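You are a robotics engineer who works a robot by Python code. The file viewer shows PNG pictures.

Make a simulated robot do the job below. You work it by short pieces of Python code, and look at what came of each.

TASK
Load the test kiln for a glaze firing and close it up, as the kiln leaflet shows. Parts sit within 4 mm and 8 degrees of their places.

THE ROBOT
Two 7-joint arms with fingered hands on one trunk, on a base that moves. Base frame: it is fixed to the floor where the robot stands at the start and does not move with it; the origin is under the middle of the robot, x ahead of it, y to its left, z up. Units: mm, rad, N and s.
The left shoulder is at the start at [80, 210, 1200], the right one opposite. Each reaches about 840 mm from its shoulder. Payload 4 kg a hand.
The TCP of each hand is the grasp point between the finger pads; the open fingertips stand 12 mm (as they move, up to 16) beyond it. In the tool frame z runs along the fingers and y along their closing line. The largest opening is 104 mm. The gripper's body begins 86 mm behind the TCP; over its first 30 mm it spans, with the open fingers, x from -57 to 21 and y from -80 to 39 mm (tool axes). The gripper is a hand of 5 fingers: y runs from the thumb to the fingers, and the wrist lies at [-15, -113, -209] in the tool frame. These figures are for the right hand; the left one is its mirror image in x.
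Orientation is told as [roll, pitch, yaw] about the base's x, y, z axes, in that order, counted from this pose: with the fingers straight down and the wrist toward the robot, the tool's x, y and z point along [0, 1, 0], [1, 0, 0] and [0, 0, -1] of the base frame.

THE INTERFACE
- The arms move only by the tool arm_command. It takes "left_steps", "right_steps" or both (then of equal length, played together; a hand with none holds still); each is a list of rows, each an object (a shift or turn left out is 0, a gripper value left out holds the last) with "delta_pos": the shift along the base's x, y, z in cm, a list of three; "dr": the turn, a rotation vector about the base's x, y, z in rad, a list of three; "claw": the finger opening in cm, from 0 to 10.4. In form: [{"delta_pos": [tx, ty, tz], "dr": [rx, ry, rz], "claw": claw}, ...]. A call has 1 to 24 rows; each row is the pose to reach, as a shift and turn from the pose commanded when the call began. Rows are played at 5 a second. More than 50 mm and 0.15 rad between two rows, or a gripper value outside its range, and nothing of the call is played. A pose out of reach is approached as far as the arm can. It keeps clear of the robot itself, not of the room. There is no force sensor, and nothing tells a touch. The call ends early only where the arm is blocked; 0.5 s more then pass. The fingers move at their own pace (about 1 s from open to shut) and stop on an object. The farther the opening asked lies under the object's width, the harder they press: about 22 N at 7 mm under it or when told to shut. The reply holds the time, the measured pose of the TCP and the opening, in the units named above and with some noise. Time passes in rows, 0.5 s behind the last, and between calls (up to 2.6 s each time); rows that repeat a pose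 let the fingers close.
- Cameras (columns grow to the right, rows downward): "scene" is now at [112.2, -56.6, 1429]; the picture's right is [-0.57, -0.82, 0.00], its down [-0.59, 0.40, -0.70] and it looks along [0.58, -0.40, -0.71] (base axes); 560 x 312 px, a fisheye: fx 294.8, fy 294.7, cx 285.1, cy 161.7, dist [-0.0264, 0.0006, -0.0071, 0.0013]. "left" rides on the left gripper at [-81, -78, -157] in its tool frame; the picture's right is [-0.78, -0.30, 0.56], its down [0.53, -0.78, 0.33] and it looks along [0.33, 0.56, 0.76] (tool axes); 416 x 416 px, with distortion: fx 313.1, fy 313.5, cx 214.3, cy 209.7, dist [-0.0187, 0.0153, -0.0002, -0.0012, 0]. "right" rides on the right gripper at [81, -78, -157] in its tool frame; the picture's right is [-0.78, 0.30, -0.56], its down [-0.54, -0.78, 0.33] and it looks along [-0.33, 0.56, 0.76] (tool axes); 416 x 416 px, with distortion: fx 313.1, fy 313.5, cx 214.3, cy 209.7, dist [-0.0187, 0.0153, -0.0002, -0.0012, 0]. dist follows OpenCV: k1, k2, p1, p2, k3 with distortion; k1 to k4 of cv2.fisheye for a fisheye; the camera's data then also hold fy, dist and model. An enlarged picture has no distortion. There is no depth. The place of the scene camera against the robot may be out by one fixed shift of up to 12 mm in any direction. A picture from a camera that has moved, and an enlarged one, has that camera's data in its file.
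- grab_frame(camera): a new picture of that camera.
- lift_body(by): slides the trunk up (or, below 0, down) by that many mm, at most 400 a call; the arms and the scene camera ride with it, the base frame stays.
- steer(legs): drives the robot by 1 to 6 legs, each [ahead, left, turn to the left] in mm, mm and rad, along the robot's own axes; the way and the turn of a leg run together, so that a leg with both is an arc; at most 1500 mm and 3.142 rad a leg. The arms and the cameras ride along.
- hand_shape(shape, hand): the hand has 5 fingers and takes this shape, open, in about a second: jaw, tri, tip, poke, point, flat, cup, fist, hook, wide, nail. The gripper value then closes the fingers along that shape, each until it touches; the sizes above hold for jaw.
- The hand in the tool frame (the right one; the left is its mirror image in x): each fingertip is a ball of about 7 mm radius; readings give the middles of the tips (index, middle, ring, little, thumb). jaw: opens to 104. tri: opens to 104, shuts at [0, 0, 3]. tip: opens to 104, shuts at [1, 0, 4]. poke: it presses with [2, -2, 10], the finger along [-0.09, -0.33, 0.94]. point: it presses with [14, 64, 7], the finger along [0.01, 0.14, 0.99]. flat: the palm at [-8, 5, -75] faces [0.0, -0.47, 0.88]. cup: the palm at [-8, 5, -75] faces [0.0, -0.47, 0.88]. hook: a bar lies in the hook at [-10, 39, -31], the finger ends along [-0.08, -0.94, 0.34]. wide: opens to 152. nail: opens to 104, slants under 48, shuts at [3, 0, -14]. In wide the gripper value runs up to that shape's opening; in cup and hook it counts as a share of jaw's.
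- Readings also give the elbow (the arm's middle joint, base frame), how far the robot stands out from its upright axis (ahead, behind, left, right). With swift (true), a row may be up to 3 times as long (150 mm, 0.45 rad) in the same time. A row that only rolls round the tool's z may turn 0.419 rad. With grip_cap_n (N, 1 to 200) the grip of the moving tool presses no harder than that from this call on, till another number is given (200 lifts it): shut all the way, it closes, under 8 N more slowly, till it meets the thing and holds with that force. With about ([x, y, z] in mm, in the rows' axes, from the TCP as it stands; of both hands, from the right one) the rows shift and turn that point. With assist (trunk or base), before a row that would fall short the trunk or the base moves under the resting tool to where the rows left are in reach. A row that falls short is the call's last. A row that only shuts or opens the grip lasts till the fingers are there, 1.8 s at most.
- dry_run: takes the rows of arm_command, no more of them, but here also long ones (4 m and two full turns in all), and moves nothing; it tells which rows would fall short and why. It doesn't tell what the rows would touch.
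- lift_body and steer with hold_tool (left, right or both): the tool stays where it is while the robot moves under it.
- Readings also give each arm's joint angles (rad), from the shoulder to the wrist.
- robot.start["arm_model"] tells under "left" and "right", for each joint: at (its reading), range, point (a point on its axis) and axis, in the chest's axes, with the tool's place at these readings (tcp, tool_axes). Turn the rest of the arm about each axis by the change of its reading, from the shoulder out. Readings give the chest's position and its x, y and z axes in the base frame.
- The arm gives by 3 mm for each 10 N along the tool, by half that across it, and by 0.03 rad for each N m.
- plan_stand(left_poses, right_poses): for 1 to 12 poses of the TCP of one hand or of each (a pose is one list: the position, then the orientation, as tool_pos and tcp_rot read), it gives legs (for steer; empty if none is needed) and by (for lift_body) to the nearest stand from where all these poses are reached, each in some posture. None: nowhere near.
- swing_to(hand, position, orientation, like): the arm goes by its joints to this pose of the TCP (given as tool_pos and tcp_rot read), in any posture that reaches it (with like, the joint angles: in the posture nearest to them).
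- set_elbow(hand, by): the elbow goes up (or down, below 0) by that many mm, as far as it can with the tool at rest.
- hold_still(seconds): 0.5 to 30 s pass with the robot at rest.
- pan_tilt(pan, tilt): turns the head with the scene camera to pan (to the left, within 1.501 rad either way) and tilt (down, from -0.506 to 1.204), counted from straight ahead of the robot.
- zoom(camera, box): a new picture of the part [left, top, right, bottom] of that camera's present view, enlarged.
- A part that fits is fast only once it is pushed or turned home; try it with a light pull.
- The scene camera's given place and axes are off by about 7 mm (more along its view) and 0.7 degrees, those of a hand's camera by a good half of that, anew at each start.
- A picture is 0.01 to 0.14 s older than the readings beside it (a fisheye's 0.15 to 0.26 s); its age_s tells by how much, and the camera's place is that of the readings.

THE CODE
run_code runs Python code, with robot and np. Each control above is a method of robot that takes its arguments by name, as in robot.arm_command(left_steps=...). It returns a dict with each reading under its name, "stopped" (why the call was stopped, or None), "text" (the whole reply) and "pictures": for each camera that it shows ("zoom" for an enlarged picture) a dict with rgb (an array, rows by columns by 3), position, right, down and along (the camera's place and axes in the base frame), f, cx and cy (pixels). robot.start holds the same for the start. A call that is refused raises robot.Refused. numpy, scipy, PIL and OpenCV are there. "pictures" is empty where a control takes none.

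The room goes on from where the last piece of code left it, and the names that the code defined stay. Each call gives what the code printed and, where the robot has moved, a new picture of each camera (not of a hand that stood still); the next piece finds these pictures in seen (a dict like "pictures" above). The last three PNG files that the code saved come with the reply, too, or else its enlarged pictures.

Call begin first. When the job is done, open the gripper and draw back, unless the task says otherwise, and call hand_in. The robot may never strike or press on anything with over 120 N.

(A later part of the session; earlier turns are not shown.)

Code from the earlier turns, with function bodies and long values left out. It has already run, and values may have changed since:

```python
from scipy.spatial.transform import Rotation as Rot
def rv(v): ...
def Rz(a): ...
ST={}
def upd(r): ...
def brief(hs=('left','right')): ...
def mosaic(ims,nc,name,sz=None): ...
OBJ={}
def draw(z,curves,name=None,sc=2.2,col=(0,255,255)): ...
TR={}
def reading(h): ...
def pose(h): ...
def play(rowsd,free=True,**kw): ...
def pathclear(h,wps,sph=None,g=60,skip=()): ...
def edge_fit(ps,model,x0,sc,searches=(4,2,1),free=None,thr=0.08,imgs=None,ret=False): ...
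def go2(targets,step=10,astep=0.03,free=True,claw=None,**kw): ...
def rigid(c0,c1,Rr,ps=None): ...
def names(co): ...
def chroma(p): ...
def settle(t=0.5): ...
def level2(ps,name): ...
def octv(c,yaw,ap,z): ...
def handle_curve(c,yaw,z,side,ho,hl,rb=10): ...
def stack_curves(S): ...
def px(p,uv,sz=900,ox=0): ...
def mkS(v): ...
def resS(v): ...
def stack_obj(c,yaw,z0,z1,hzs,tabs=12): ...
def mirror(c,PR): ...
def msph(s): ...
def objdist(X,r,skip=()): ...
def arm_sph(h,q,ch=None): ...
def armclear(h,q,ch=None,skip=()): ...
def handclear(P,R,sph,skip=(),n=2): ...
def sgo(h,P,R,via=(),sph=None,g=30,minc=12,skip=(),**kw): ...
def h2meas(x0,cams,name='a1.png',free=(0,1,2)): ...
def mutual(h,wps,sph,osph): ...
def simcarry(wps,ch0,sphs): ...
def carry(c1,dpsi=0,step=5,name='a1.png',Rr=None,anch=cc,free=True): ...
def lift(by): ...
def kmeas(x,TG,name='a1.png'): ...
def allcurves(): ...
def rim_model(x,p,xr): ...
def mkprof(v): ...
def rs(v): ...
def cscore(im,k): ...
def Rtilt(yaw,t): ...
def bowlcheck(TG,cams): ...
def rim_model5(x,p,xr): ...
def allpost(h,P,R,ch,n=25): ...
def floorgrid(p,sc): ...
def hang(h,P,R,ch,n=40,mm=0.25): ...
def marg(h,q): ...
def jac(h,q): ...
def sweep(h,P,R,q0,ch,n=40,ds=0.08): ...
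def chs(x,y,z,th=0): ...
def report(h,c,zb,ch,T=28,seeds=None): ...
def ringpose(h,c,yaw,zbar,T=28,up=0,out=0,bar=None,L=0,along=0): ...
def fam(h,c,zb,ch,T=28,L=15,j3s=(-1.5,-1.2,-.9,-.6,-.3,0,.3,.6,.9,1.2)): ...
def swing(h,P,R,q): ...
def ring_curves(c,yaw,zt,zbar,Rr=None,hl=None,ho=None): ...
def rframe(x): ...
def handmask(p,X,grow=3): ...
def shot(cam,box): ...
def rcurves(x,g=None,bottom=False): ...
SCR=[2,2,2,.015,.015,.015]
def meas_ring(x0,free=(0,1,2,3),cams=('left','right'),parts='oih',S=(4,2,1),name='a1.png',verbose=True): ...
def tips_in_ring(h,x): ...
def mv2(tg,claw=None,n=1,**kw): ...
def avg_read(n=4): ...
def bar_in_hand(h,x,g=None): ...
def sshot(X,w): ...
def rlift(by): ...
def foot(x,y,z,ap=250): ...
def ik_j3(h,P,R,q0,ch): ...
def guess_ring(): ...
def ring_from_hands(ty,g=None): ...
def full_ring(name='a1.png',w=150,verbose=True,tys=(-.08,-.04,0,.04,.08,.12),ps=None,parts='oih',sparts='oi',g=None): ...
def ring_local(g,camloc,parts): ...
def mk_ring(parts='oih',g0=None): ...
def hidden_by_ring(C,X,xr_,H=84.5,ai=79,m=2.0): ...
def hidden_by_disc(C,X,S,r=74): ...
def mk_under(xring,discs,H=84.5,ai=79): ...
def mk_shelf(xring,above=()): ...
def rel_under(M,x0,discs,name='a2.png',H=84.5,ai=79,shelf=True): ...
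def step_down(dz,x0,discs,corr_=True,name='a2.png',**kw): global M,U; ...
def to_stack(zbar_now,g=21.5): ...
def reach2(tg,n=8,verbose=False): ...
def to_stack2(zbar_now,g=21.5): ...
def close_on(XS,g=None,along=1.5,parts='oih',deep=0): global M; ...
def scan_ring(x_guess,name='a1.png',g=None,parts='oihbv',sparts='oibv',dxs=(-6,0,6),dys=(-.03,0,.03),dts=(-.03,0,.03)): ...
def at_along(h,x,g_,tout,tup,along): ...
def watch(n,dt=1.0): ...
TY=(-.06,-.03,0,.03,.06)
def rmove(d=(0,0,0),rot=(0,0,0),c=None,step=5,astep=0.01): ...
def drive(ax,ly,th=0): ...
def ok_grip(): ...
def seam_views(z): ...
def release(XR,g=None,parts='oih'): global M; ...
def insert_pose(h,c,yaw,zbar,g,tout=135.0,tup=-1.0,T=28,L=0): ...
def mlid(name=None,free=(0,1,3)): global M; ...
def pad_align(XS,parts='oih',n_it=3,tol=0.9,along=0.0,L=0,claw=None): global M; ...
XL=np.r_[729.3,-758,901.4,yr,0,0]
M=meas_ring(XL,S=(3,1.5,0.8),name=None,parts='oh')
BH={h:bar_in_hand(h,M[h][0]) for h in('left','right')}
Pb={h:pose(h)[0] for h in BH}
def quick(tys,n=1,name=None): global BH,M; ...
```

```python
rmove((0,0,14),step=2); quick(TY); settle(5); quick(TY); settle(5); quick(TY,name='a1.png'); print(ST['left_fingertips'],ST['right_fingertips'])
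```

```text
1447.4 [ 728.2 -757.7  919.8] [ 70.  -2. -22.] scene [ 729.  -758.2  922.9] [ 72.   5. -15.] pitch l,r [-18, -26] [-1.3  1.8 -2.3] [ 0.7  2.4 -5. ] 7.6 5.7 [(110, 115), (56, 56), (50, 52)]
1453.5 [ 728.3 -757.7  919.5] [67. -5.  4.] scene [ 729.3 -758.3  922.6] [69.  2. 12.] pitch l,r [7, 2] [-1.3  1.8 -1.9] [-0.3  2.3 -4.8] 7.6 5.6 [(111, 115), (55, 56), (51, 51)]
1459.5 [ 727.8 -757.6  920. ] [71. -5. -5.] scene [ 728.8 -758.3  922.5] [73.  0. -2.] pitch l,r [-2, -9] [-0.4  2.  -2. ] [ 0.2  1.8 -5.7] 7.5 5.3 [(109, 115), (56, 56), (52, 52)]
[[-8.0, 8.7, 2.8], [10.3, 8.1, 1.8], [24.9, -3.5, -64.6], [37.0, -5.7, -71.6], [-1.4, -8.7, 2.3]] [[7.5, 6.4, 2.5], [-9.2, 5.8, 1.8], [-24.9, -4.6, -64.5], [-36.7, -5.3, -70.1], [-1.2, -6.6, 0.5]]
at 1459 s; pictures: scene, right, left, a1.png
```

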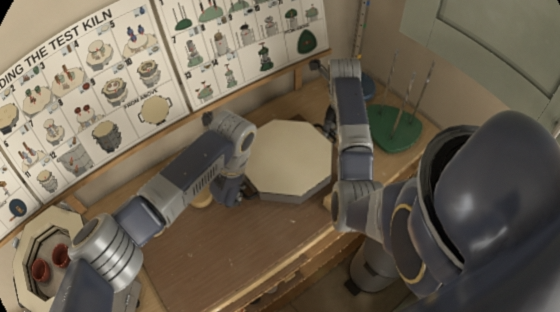

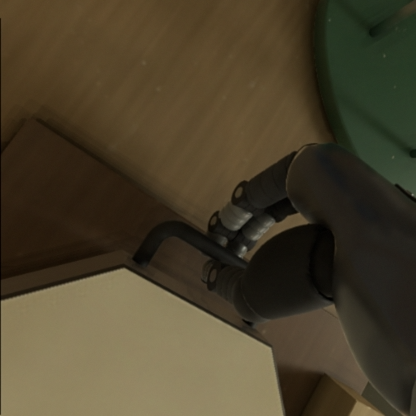

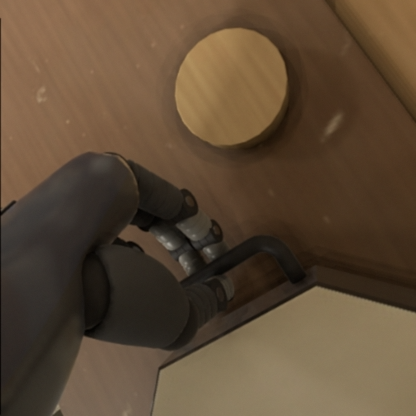

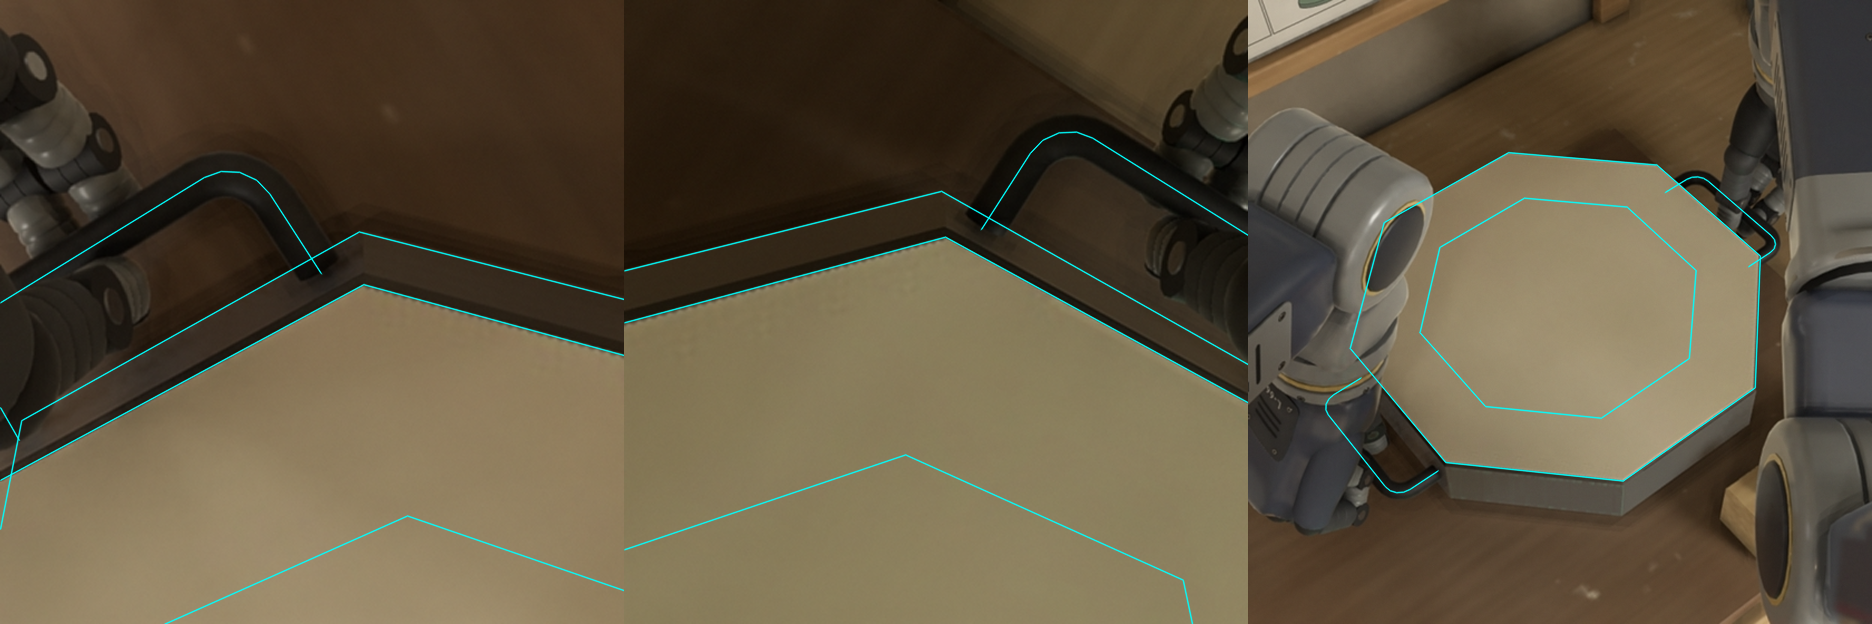

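```python
OBJ.pop('rings',None)
def ok_grip(): assert all(BH[h][2]<3.3 and abs(BH[h][0])<6 for h in BH) and abs(M['scene'][0][5])<0.08,(BH,M['scene'][0])
def safe_rmove(d,**kw):
    for h in('left','right'):
        P,R=pose(h); pc=pathclear(h,[(P+np.array(d,float),R)],g=10,skip=('H2','bL','bR')); print(h,pc); assert pc[0]>12
    rmove(d,**kw)
rlift(60); rmove((-20,0,0),step=4); rlift(float(1463-ST['chest position'][2])); quick(TY); ok_grip()
drive(-55,75); quick(TY); ok_grip()
safe_rmove((35,100,50),step=8); quick(TY,name='a1.png'); ok_grip(); brief()
```

```text
1464.9 [ 707.3 -759.1 1067.3] [ 76.  -2. -87.] scene [ 708.6 -759.6 1069.5] [ 76.  -5. -69.] pitch l,r [-88, -85] [ 0.1  1.7 -2.1] [ 1.6  1.6 -9. ] 6.7 2.4 [(109, 116), (52, 53), (51, 51)]
1467.6 [ 655.9 -684.8 1063.2] [ 79. -10.  -7.] scene [ 656.3 -685.4 1066.5] [80. -5. 29.] pitch l,r [-9, -5] [-0.8  2.8 -2.7] [ 3.7  3.7 -9.7] 6.2 0.1 [(102, 107), (53, 53), (52, 52)]
left (79.2, 'ring1')
right (85.9, 'cabinet')
1472.0 [ 691.  -583.8 1114.2] [78. -8. 47.] scene [ 693.2 -585.1 1115. ] [ 77. -11.  55.] pitch l,r [47, 47] [-0.   3.  -3.4] [  3.3   3.4 -10. ] 7.5 0.1 [(144, 152), (54, 54), (50, 50)]
left [678.3, -439.3, 1090.5] [-0.08, 0.496, 1.598] gap 7.5 q [-0.047, 1.044, -1.258, 1.157, 0.841, -1.721, 2.738] elb [522.1, -164.6, 1305.9]
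right [697.7, -725.6, 1088.7] [0.056, 0.499, -1.476] gap 0.1 q [0.274, 0.588, 0.073, 1.353, -0.161, -1.827, 1.119] elb [411.8, -630.2, 1201.8]
t 1472.0 base [185.3, -378.4, 0.001] chest [191.5, -382.0, 1461.6] stopped None
at 1472 s; pictures: scene, right, left, a1.png
```

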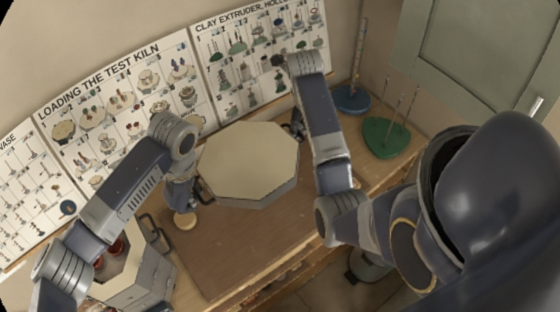

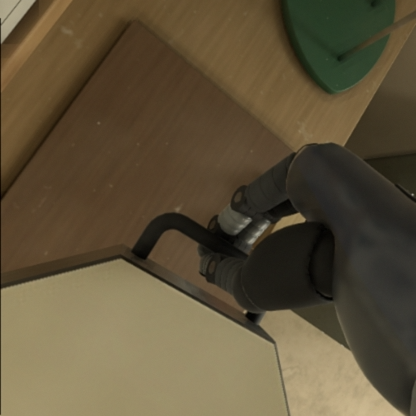

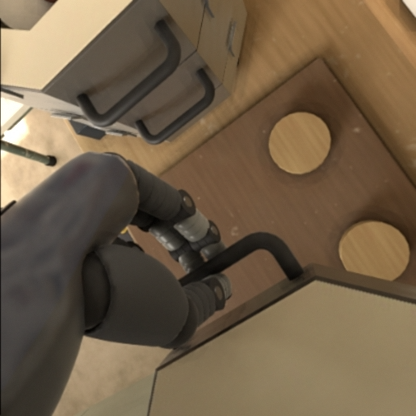

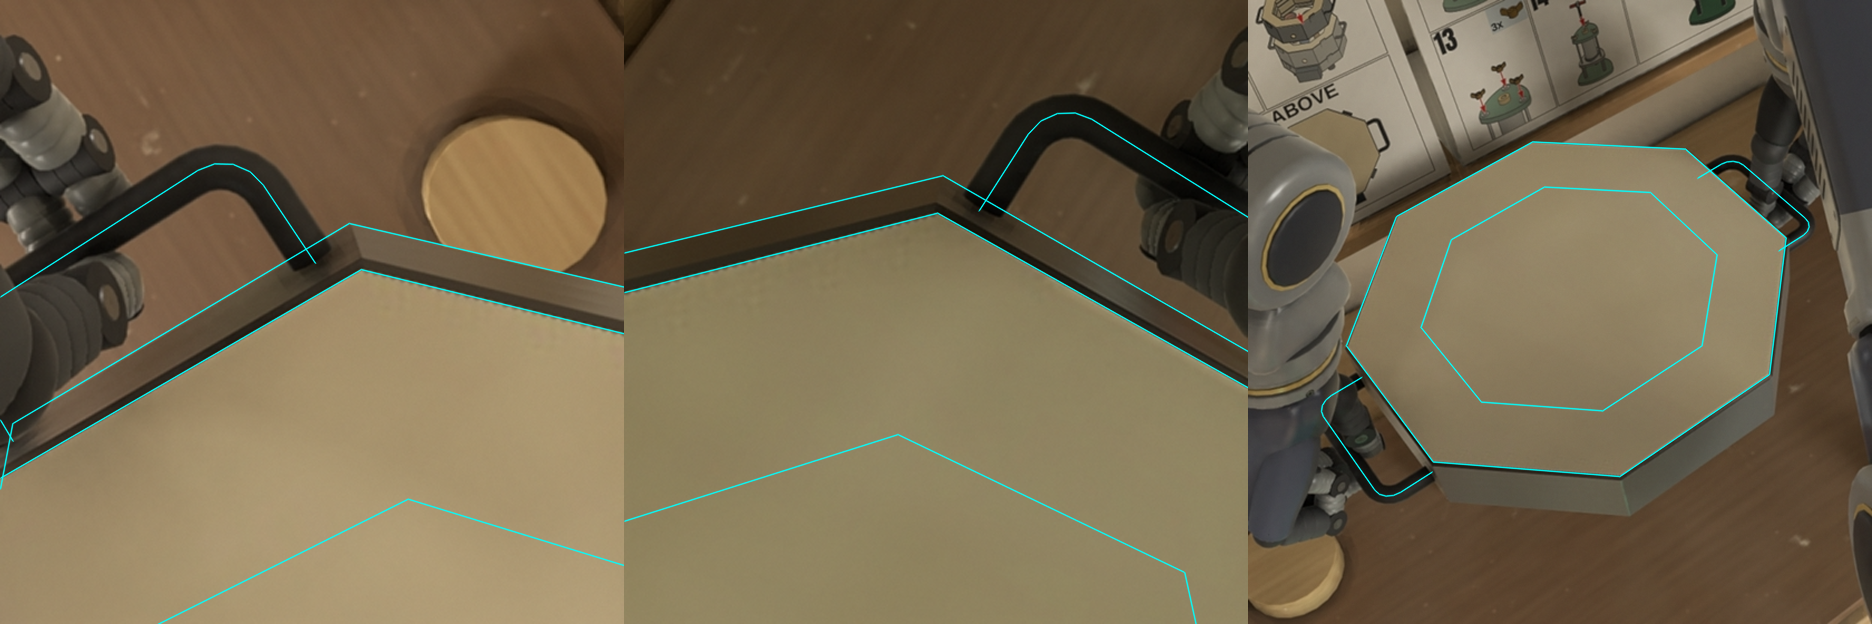

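```python
TY=(-.12,-.08,-.04,0,.04,.08,.12)
def ok_grip(): assert all(BH[h][2]<3.3 and abs(BH[h][0])<9 for h in BH) and abs(M['scene'][0][5])<0.13,(BH,M['scene'][0])
drive(-105,0)
safe_rmove((86,130,64),rot=(0.008,-0.02,-0.016),step=8)
upd(robot.pan_tilt(pan=-0.15,tilt=0.85)); quick(TY,name='a1.png'); ok_grip(); brief()
```

```text
left (48.9, 'ring1')
right (130.5, 'leaflet')
note left reading off by [ 2.64  -2.218 -5.383] [-1.723  8.669 -2.83 ]
note right reading off by [ 6.76   4.618 -4.917] [5.112 8.831 3.338]
1480.9 [ 670.7 -451.5 1181.8] [ 32.   6. 130.] scene [ 673.1 -453.  1178.9] [ 72.  10. -58.] pitch l,r [331, -71] [ -4.    0.5 -16.1] [  3.9   5.3 -13.4] 1.1 0.1 [(161, 194), (23, 25), (50, 51)]
left [663.4, -309.5, 1152.9] [-0.097, 0.491, 1.575] gap 1.1 q [0.236, 1.187, -1.218, 1.134, 0.899, -1.756, 2.398] elb [426.8, -88.0, 1342.9]
right [679.8, -590.2, 1148.7] [0.075, 0.507, -1.486] gap 0.1 q [-0.016, 0.853, 0.042, 1.133, -0.173, -1.902, 1.447] elb [373.8, -588.3, 1248.2]
t 1480.9 base [82.2, -383.6, -0.006] chest [90.5, -381.1, 1461.2] stopped None
at 1481 s; pictures: scene, right, left, a1.png
```

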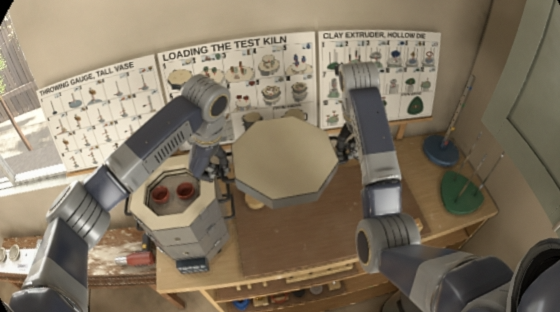

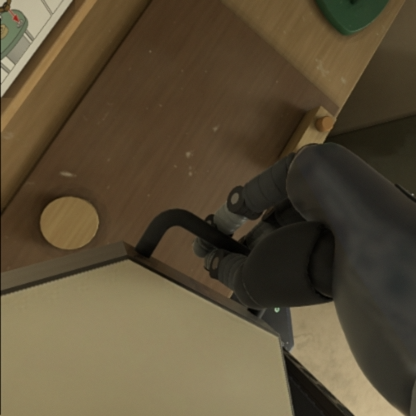

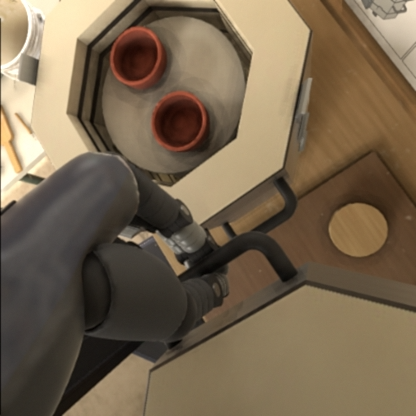

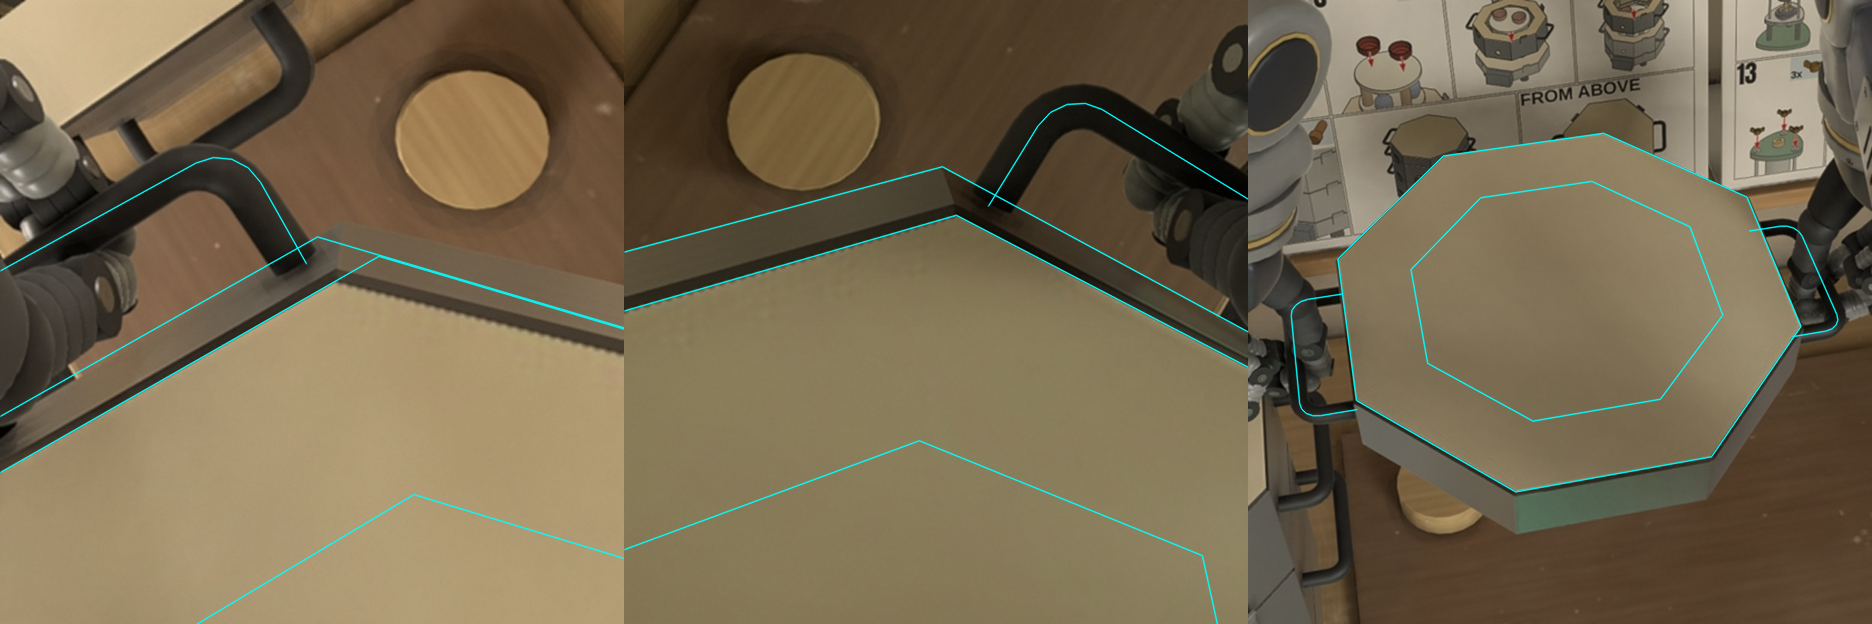

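```python
BH={'left':np.array([1.0,3.0,-10.0]),'right':np.array([3.8,4.8,-12.5])}
x=M['scene'][0]; th=ST['robot x, y, heading'][2]; d=Rz(-th)[:2,:2]@(np.array([672.5,-154.7])-x[:2])
drive(d[0],d[1]); upd(robot.pan_tilt(pan=0.0,tilt=0.85))
def avg_read(n=4):
    A={h:[reading(h)] for h in('left','right')}
    for i in range(n-1):
        settle()
        for h in A: A[h].append(reading(h))
    for h in A:
        P=np.mean([a[0] for a in A[h]],0); R=Rot.from_matrix([a[1] for a in A[h]]).mean().as_matrix(); TR[h]=dict(P=P,R=R,v=0.4/n,rv=1.2/n,cam=False)
quick(TY,name='a1.png')
XU2=np.r_[671,-154,1088.5,0.06]
U=rel_under(M,XU2,[],H=40,ai=-10,shelf=False)
```

```text
1484.8 [ 664.5 -150.2 1177.4] [  83.   17. -100.] scene [ 667.3 -151.  1177. ] [  97.   26. -138.] pitch l,r [-54, -146] [  0.3   2.  -11.6] [  3.8   6.6 -14.3] 0.5 0.1 [(162, 187), (23, 23), (48, 49)]
left under [ 670.6 -153.9 1088.5] 64.5 (9, 9, [9]) -> move [ 2.6 -5. ] yaw -3.6 height 49.3 
right under [ 669.5 -154.3 1088.5] 63.1 (23, 23, [23]) -> move [ 0.5 -4.3] yaw -35.7 height 48.9 
scene under [ 672.8 -154.7 1088.5] 60.8 (64, 66, [66]) -> move [ 0.  -4.7] yaw -36.3 height 48.9
at 1485 s; pictures: scene, right, left, a1.png, a2.png
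```

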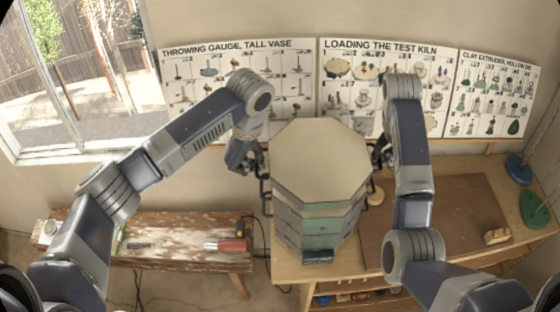

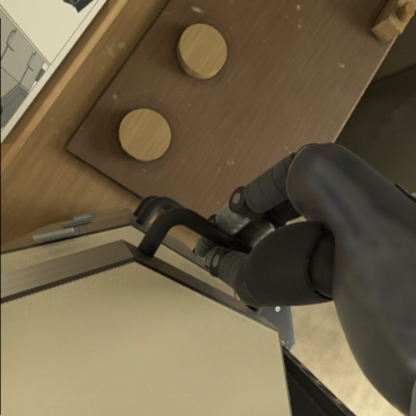

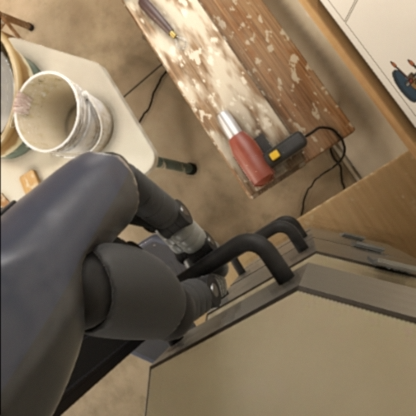

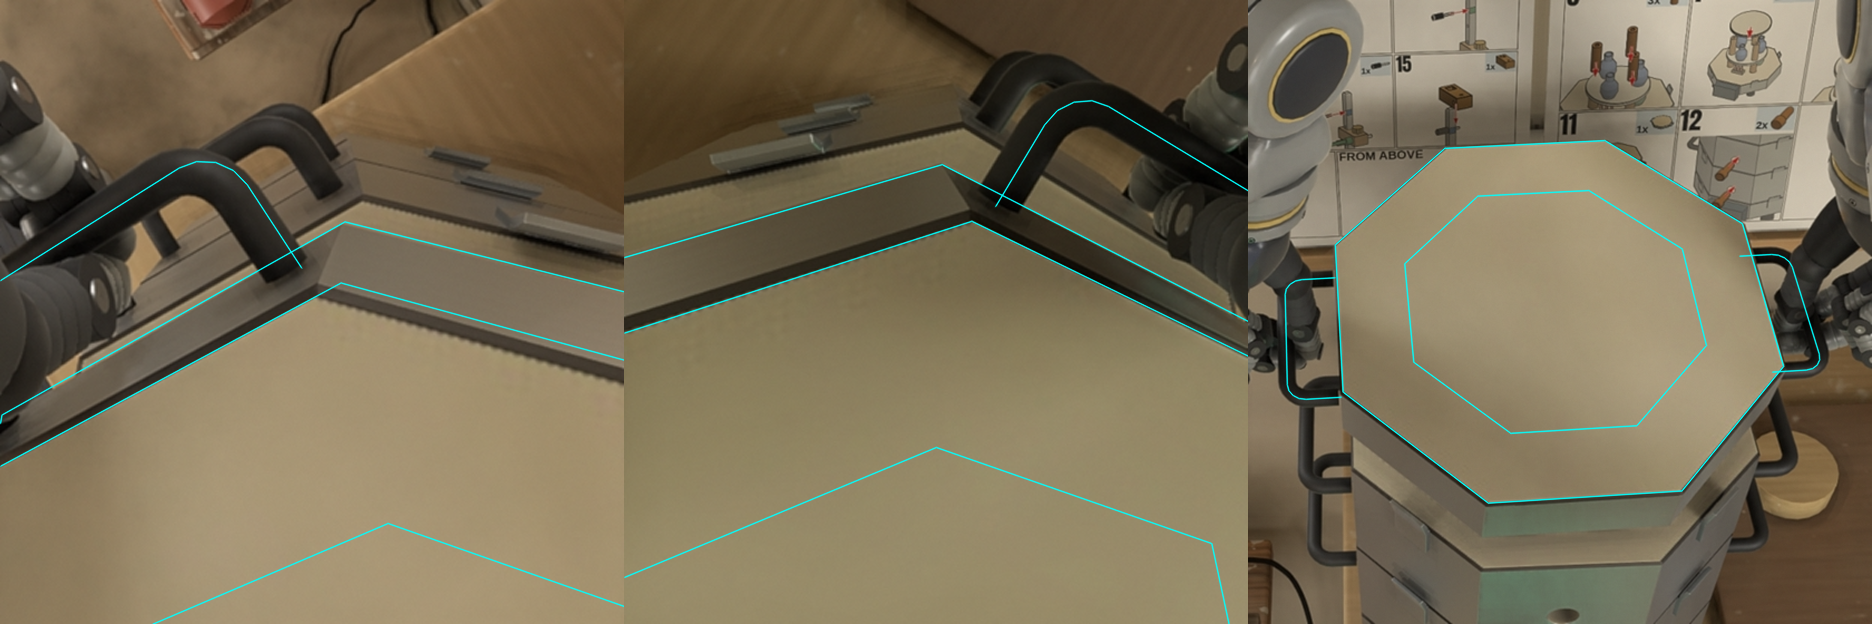

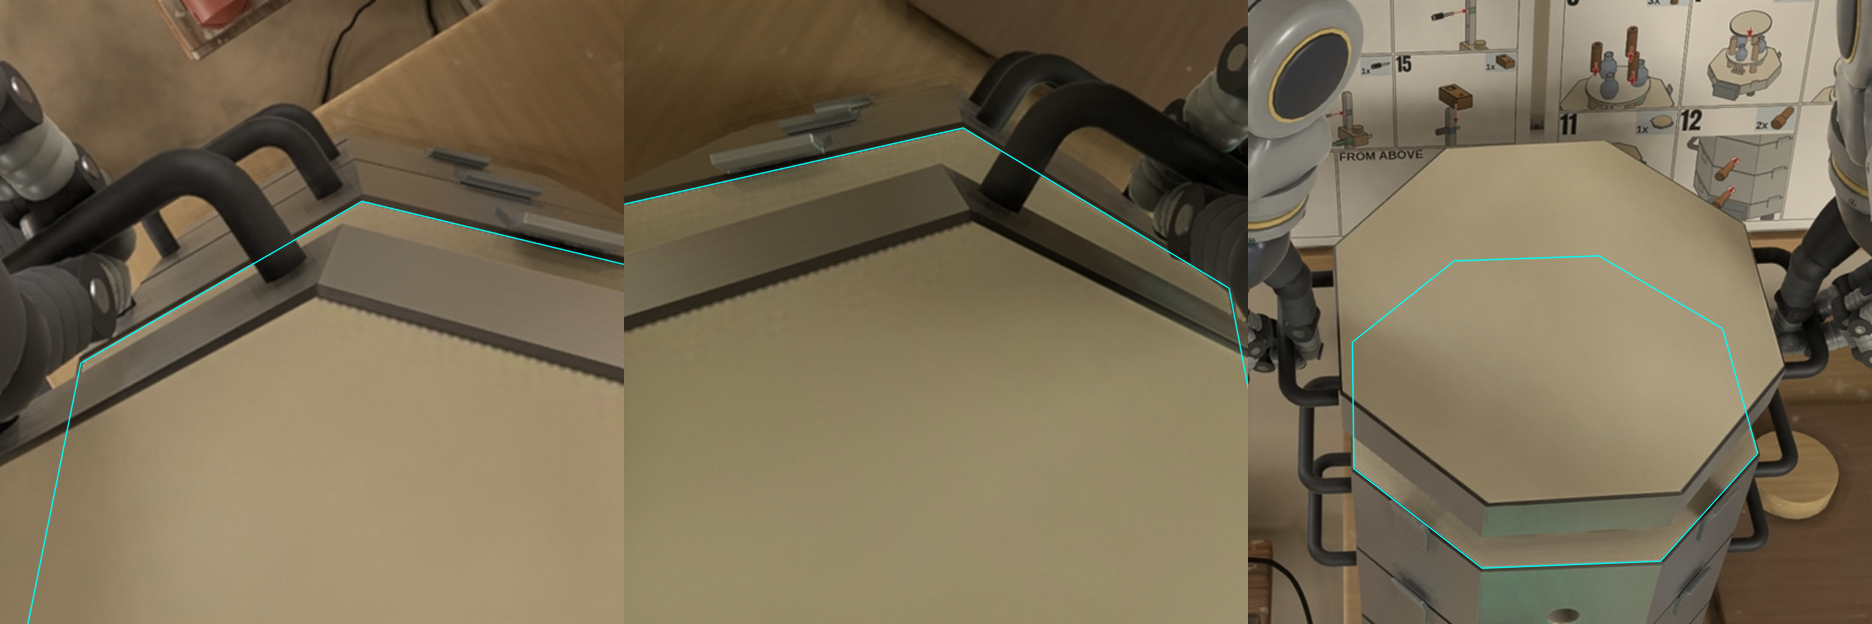

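```python
BH={'left':np.array([5.0,3.0,-11.0]),'right':np.array([3.8,6.0,-13.5])}
rmove((2.8,-4.2,-18),rot=(-0.02,0.11,-0.036),step=4,astep=0.025)
quick((-.14,-.10,-.06,-.02,.02,.06),name='a1.png')
U=rel_under(M,XU2,[],H=40,ai=-10,shelf=False,name=None); brief()
```

```text
1487.0 [ 671.1 -153.5 1161.1] [ 66.   4. -44.] scene [ 673.6 -154.2 1160.3] [ 65.   1. -47.] pitch l,r [-52, -37] [ 3.1  2.5 -9.2] [  4.9   5.8 -15.1] 0.4 0.1 [(176, 196), (46, 46), (48, 49)]
left under [ 670.2 -153.5 1088.5] 60.0 (19, 19, [19]) -> move [-3.8 -0.6] yaw -7.4 height 31.2 
right under [ 669.3 -154.3 1088.5] 62.3 (17, 17, [17]) -> move [-2.5 -0.6] yaw -2.2 height 34.0 
scene under [ 673.1 -154.7 1088.5] 60.6 (61, 63, [63]) -> move [-2.4 -0.6] yaw -4.9 height 31.8 
left [665.8, -10.4, 1132.7] [0.028, 0.509, 1.609] gap 0.4 q [0.157, 1.201, -1.189, 0.93, 0.955, -1.735, 2.258] elb [428.1, 192.4, 1346.3]
right [674.7, -290.3, 1131.4] [-0.052, 0.498, -1.57] gap 0.1 q [-0.014, 0.913, 0.044, 0.976, -0.195, -1.92, 1.477] elb [383.6, -287.0, 1260.4]
t 1487.0 base [76.3, -81.6, 0.013] chest [85.9, -82.5, 1461.0] stopped None
at 1487 s; pictures: scene, right, left, a1.png
```

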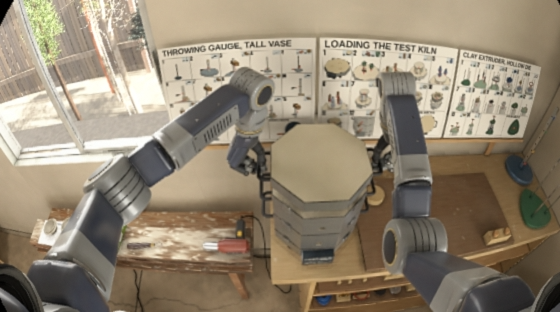

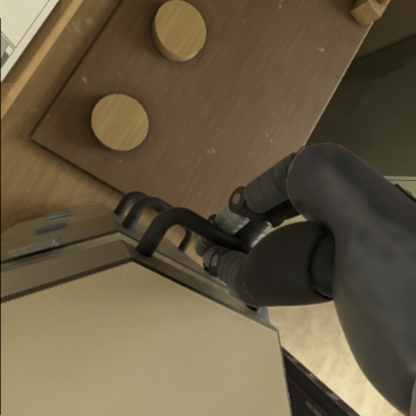

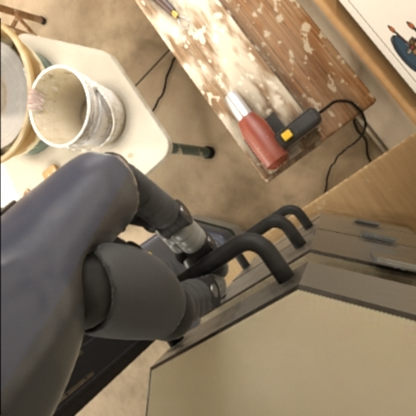

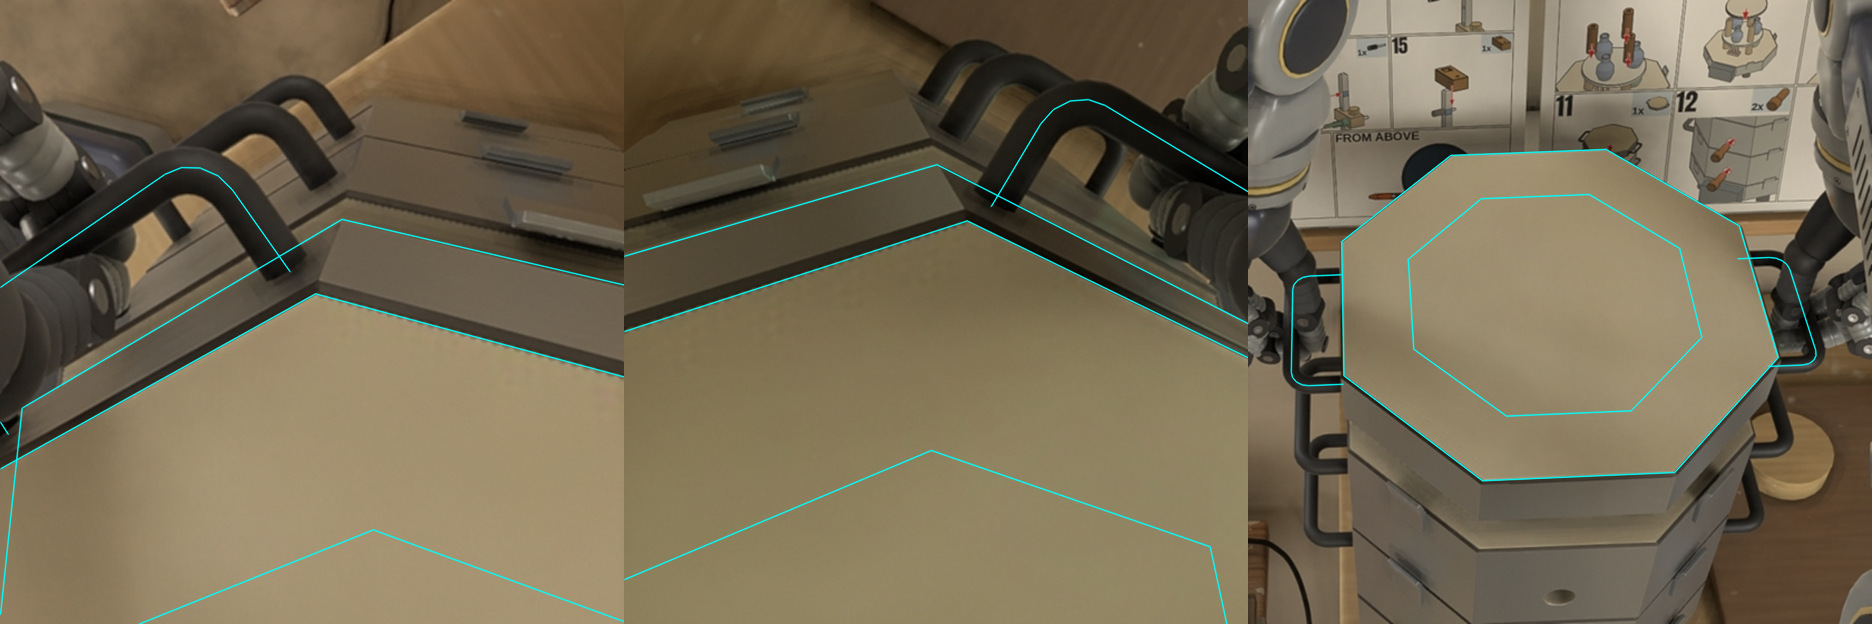

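```python
rmove((-1.7,-0.6,-15),rot=(0,0.04,-0.005),step=3,astep=0.012)
quick((-.06,-.02,.02,.06),name='a1.png')
U=rel_under(M,XU2,[],H=40,ai=-10,shelf=False,name=None); brief()
```

```text
note left reading off by [-1.121 -3.921 -1.353] [ 2.085  1.938 -0.036]
1489.2 [ 669.1 -154.2 1144.3] [47. -3. -9.] scene [ 675.  -154.3 1144. ] [50. -5. -8.] pitch l,r [-22, 4] [ 7.   5.8 -8.8] [  3.8   5.6 -15.1] 0.0 0.1 [(149, 175), (28, 29), (48, 48)]
left under [ 668.5 -154.5 1088.5] 51.9 (8, 8, [8]) -> move [2.9 0.2] yaw 0.6 height 14.1 
right under [ 671.  -154.  1088.5] 60.0 (0, 0, []) -> move [-2.3 -0. ] yaw 17.6 height 17.4 
scene under [ 672.8 -154.8 1088.5] 59.8 (56, 60, [60]) -> move [-2.5 -0.3] yaw 10.0 height 15.5 
left [663.8, -15.3, 1116.8] [0.076, 0.504, 1.627] gap 0.0 q [0.117, 1.192, -1.183, 0.845, 0.962, -1.721, 2.218] elb [429.3, 182.0, 1344.4]
right [674.8, -291.1, 1115.5] [-0.091, 0.496, -1.597] gap 0.1 q [-0.016, 0.916, 0.047, 0.915, -0.195, -1.897, 1.489] elb [386.6, -286.9, 1261.8]
t 1489.2 base [76.3, -81.6, 0.013] chest [85.9, -82.5, 1461.0] stopped None
at 1489 s; pictures: scene, right, left, a1.png
```

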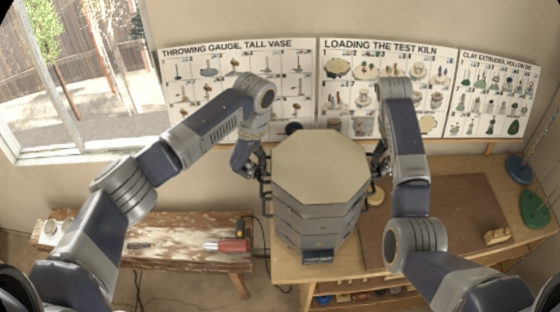

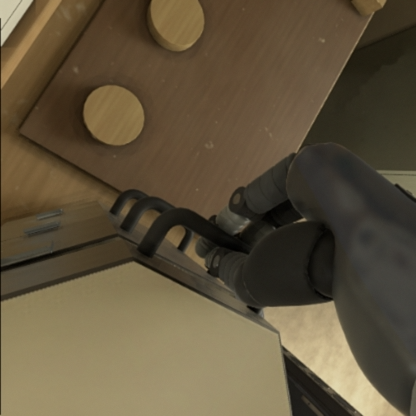

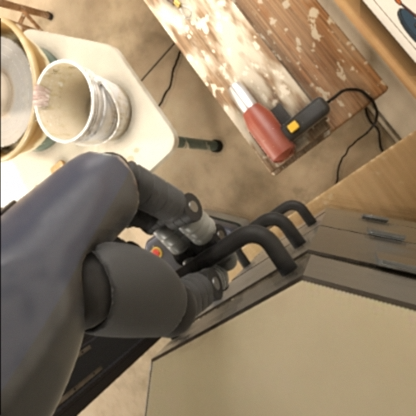

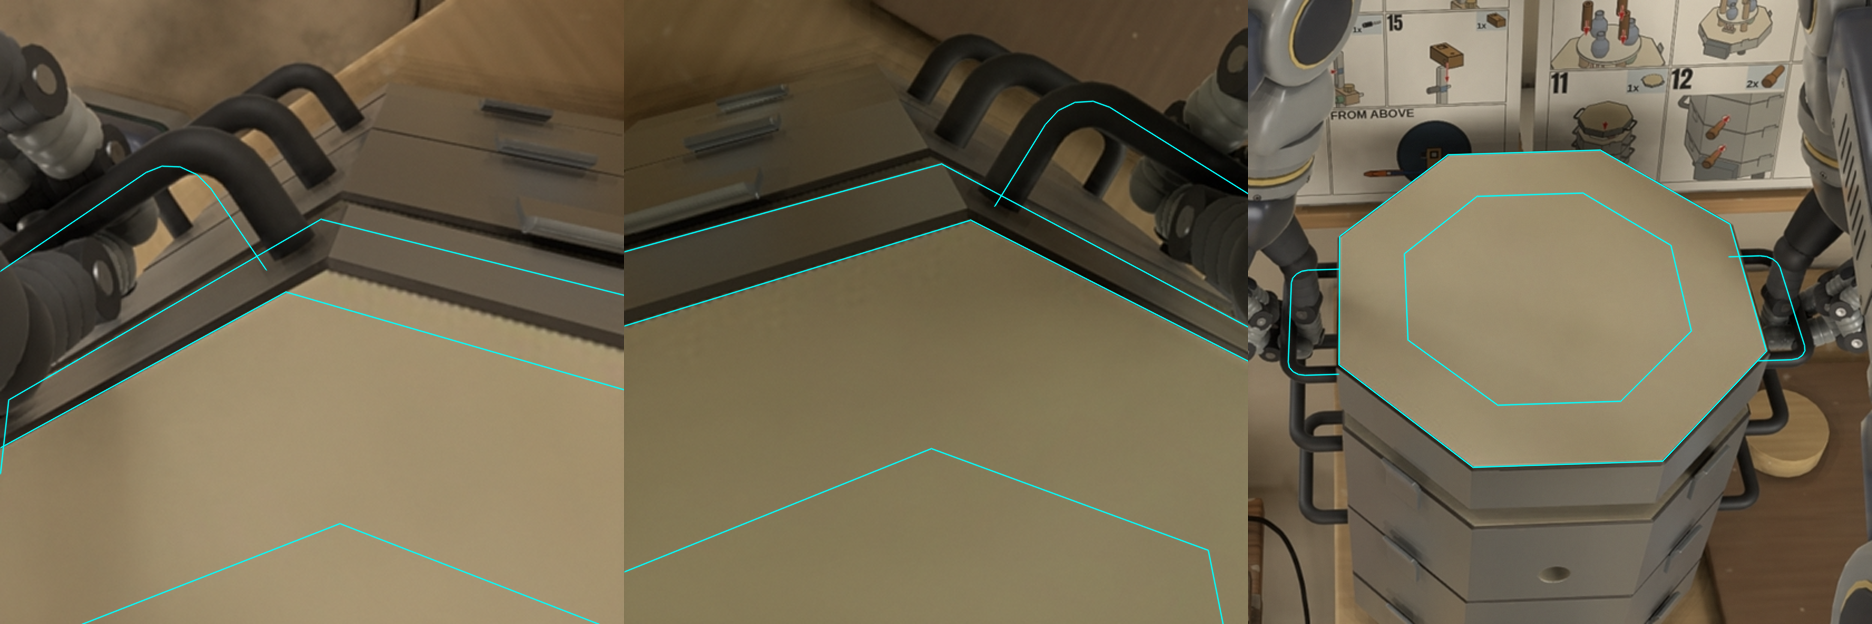

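```python
BH={'left':np.array([0.5,5.8,-9.5]),'right':np.array([3.8,5.6,-15.1])}
ps={h:pose(h) for h in('left','right')}; c=(ps['left'][0]+ps['right'][0])/2
go2([rigid(c,c+[-2.3,-0.3,-3],rv((0.003,0.004,0.009)),ps),rigid(c,c+[-2.3,-0.3,-11],rv((0.003,0.004,0.009)),ps)],step=1.6,free=False)
quick((-.04,0,.04),name='a2.png')
U=rel_under(M,XU2,[],H=40,ai=-10,shelf=False,name=None); seam_views(1085)
```

```text
1491.8 [ 669.4 -153.5 1134.6] [ 53. -10. -14.] scene [ 671.7 -154.7 1133.3] [ 52.   2. -11.] pitch l,r [-18, -10] [ -0.4   5.  -10.5] [  4.5   6.1 -14.4] 0.0 0.1 [(143, 164), (49, 49), (48, 49)]
left under [ 671.  -154.  1088.5] 60.0 (0, 0, []) -> move [-0.   0.1] yaw 5.2 height 7.2 
right under [ 671.  -154.  1088.5] 60.0 (0, 0, []) -> move [ 2.1 -0.2] yaw 8.0 height 5.1 
scene under [ 671.  -154.  1088.5] 60.0 (0, 0, []) -> move [-1.1  0.6] yaw 8.4 height 4.8
at 1492 s; pictures: scene, right, left, a2.png, a1.png
```

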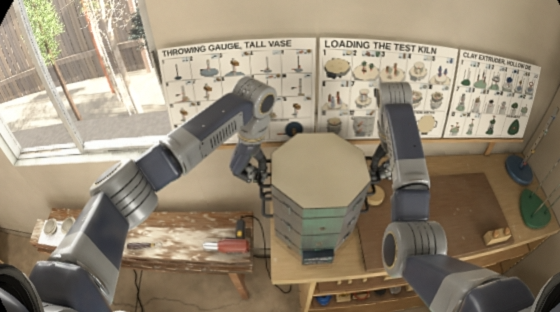

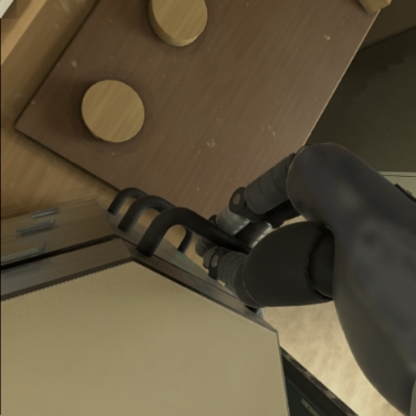

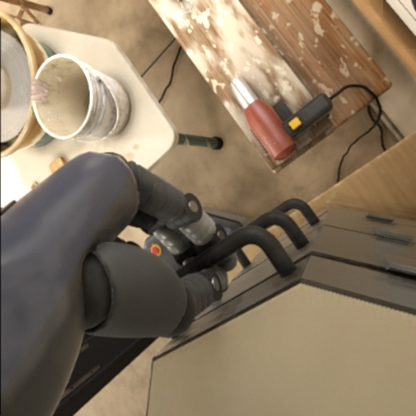

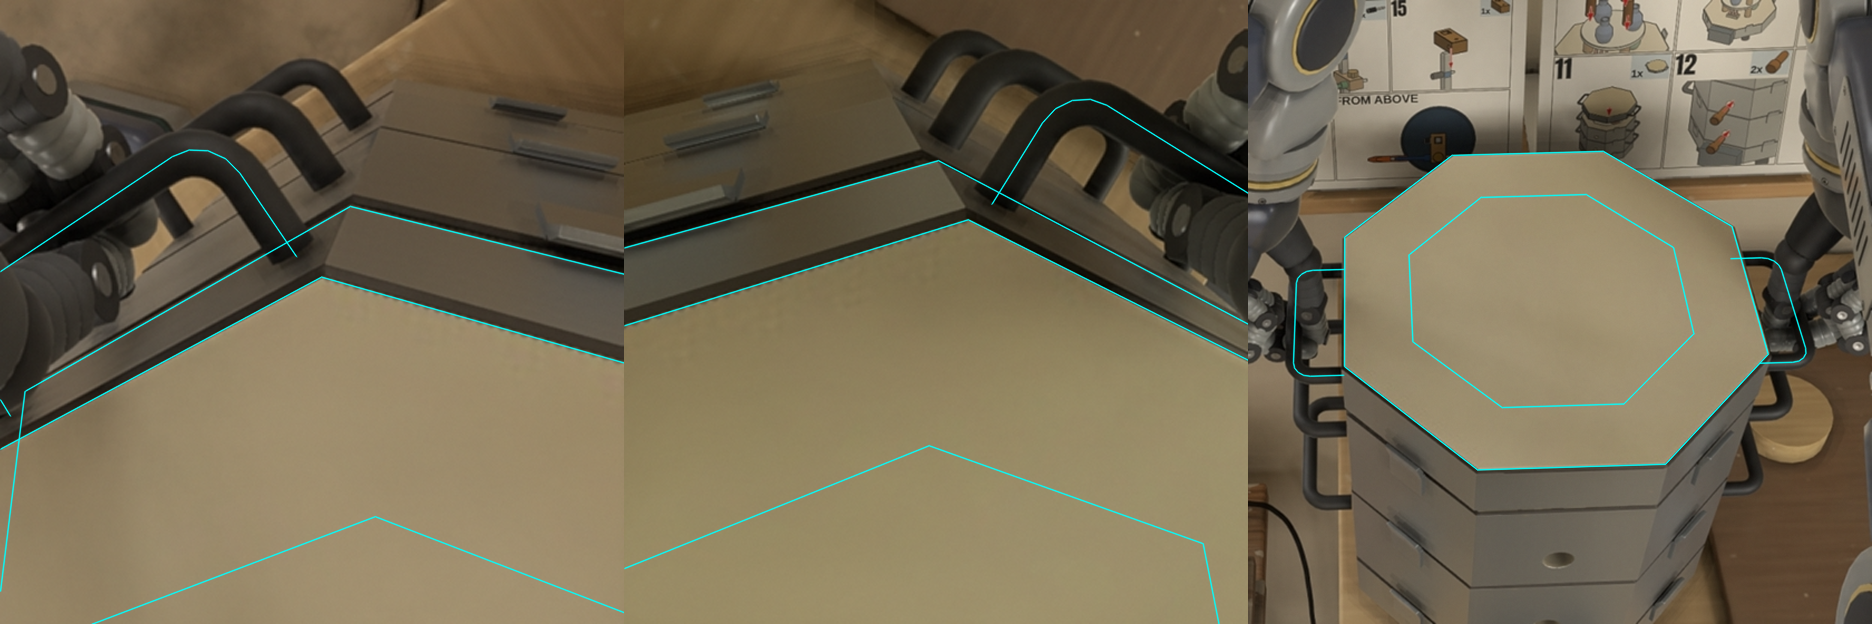

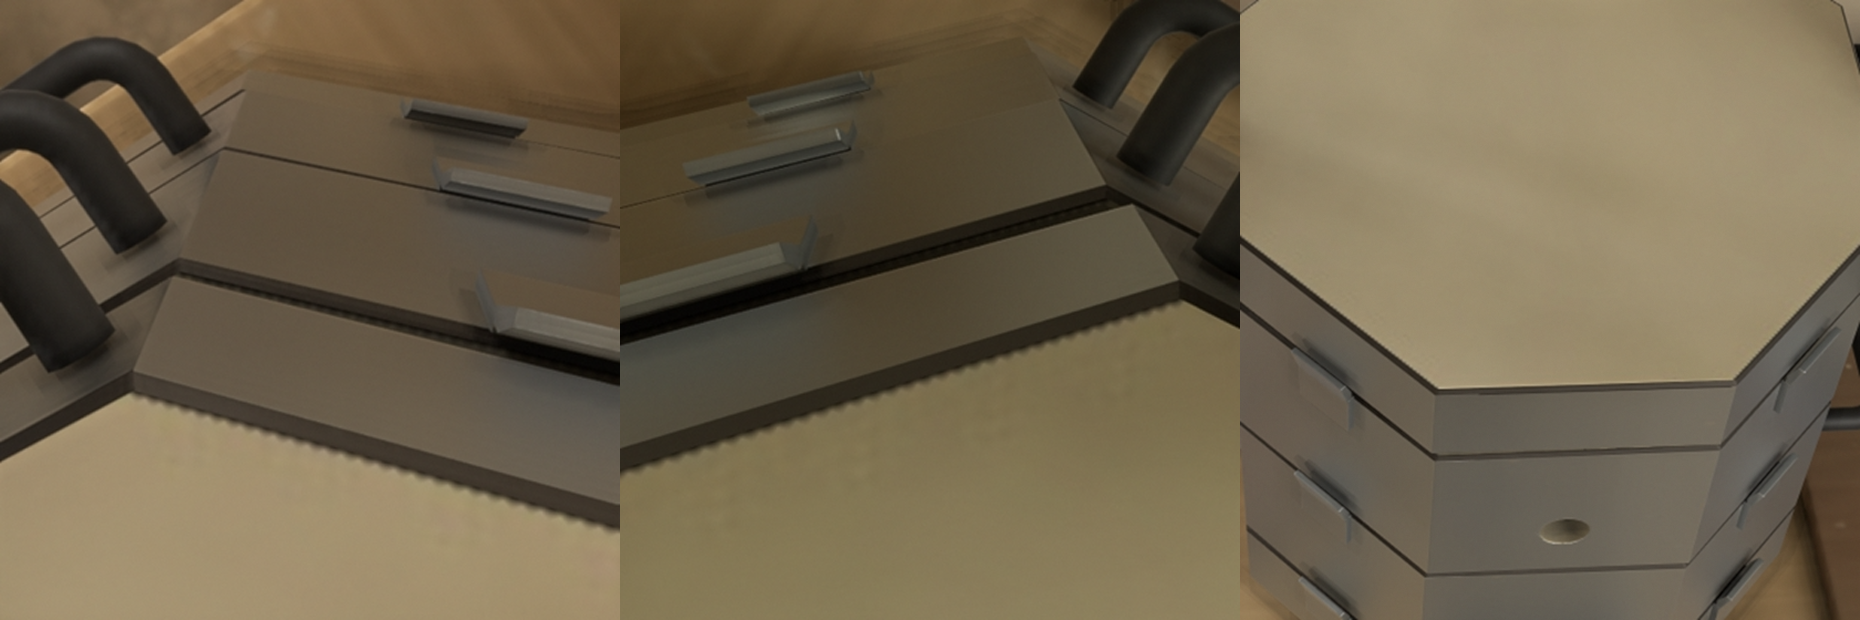

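```python
rmove((0.7,0,-7.5),rot=(0,0.004,0.007),step=1.2); quick((-.02,0.0,.02),name='a2.png'); seam_views(1085); brief()
for h in('left','right'): print(h,tips_in_ring(h,M[h][0]).tolist())
```

```text
1494.2 [ 670.8 -153.4 1129.1] [ 59.  -7. -10.] scene [ 672.6 -154.7 1128.5] [59.  5. -4.] pitch l,r [-12, -8] [ -0.7   4.3 -11.3] [  4.8   5.8 -14.9] 0.0 0.1 [(142, 164), (49, 51), (48, 49)]
left [662.8, -13.5, 1100.6] [0.082, 0.504, 1.645] gap 0.0 q [0.11, 1.164, -1.182, 0.826, 0.948, -1.698, 2.224] elb [428.6, 179.6, 1332.7]
right [671.4, -290.5, 1099.1] [-0.101, 0.501, -1.587] gap 0.1 q [-0.012, 0.904, 0.047, 0.871, -0.192, -1.85, 1.478] elb [385.0, -287.6, 1259.3]
t 1494.2 base [76.3, -81.6, 0.013] chest [83.8, -84.0, 1459.9] stopped None
left [[6.6, 142.2, -13.4], [-9.1, 141.2, -9.8], [-1.1, 136.6, -8.1]]
right [[2.8, 139.3, -16.1], [-13.8, 135.6, -9.6], [-4.2, 137.0, -11.0]]
at 1494 s; pictures: scene, right, left, a2.png, a1.png
```

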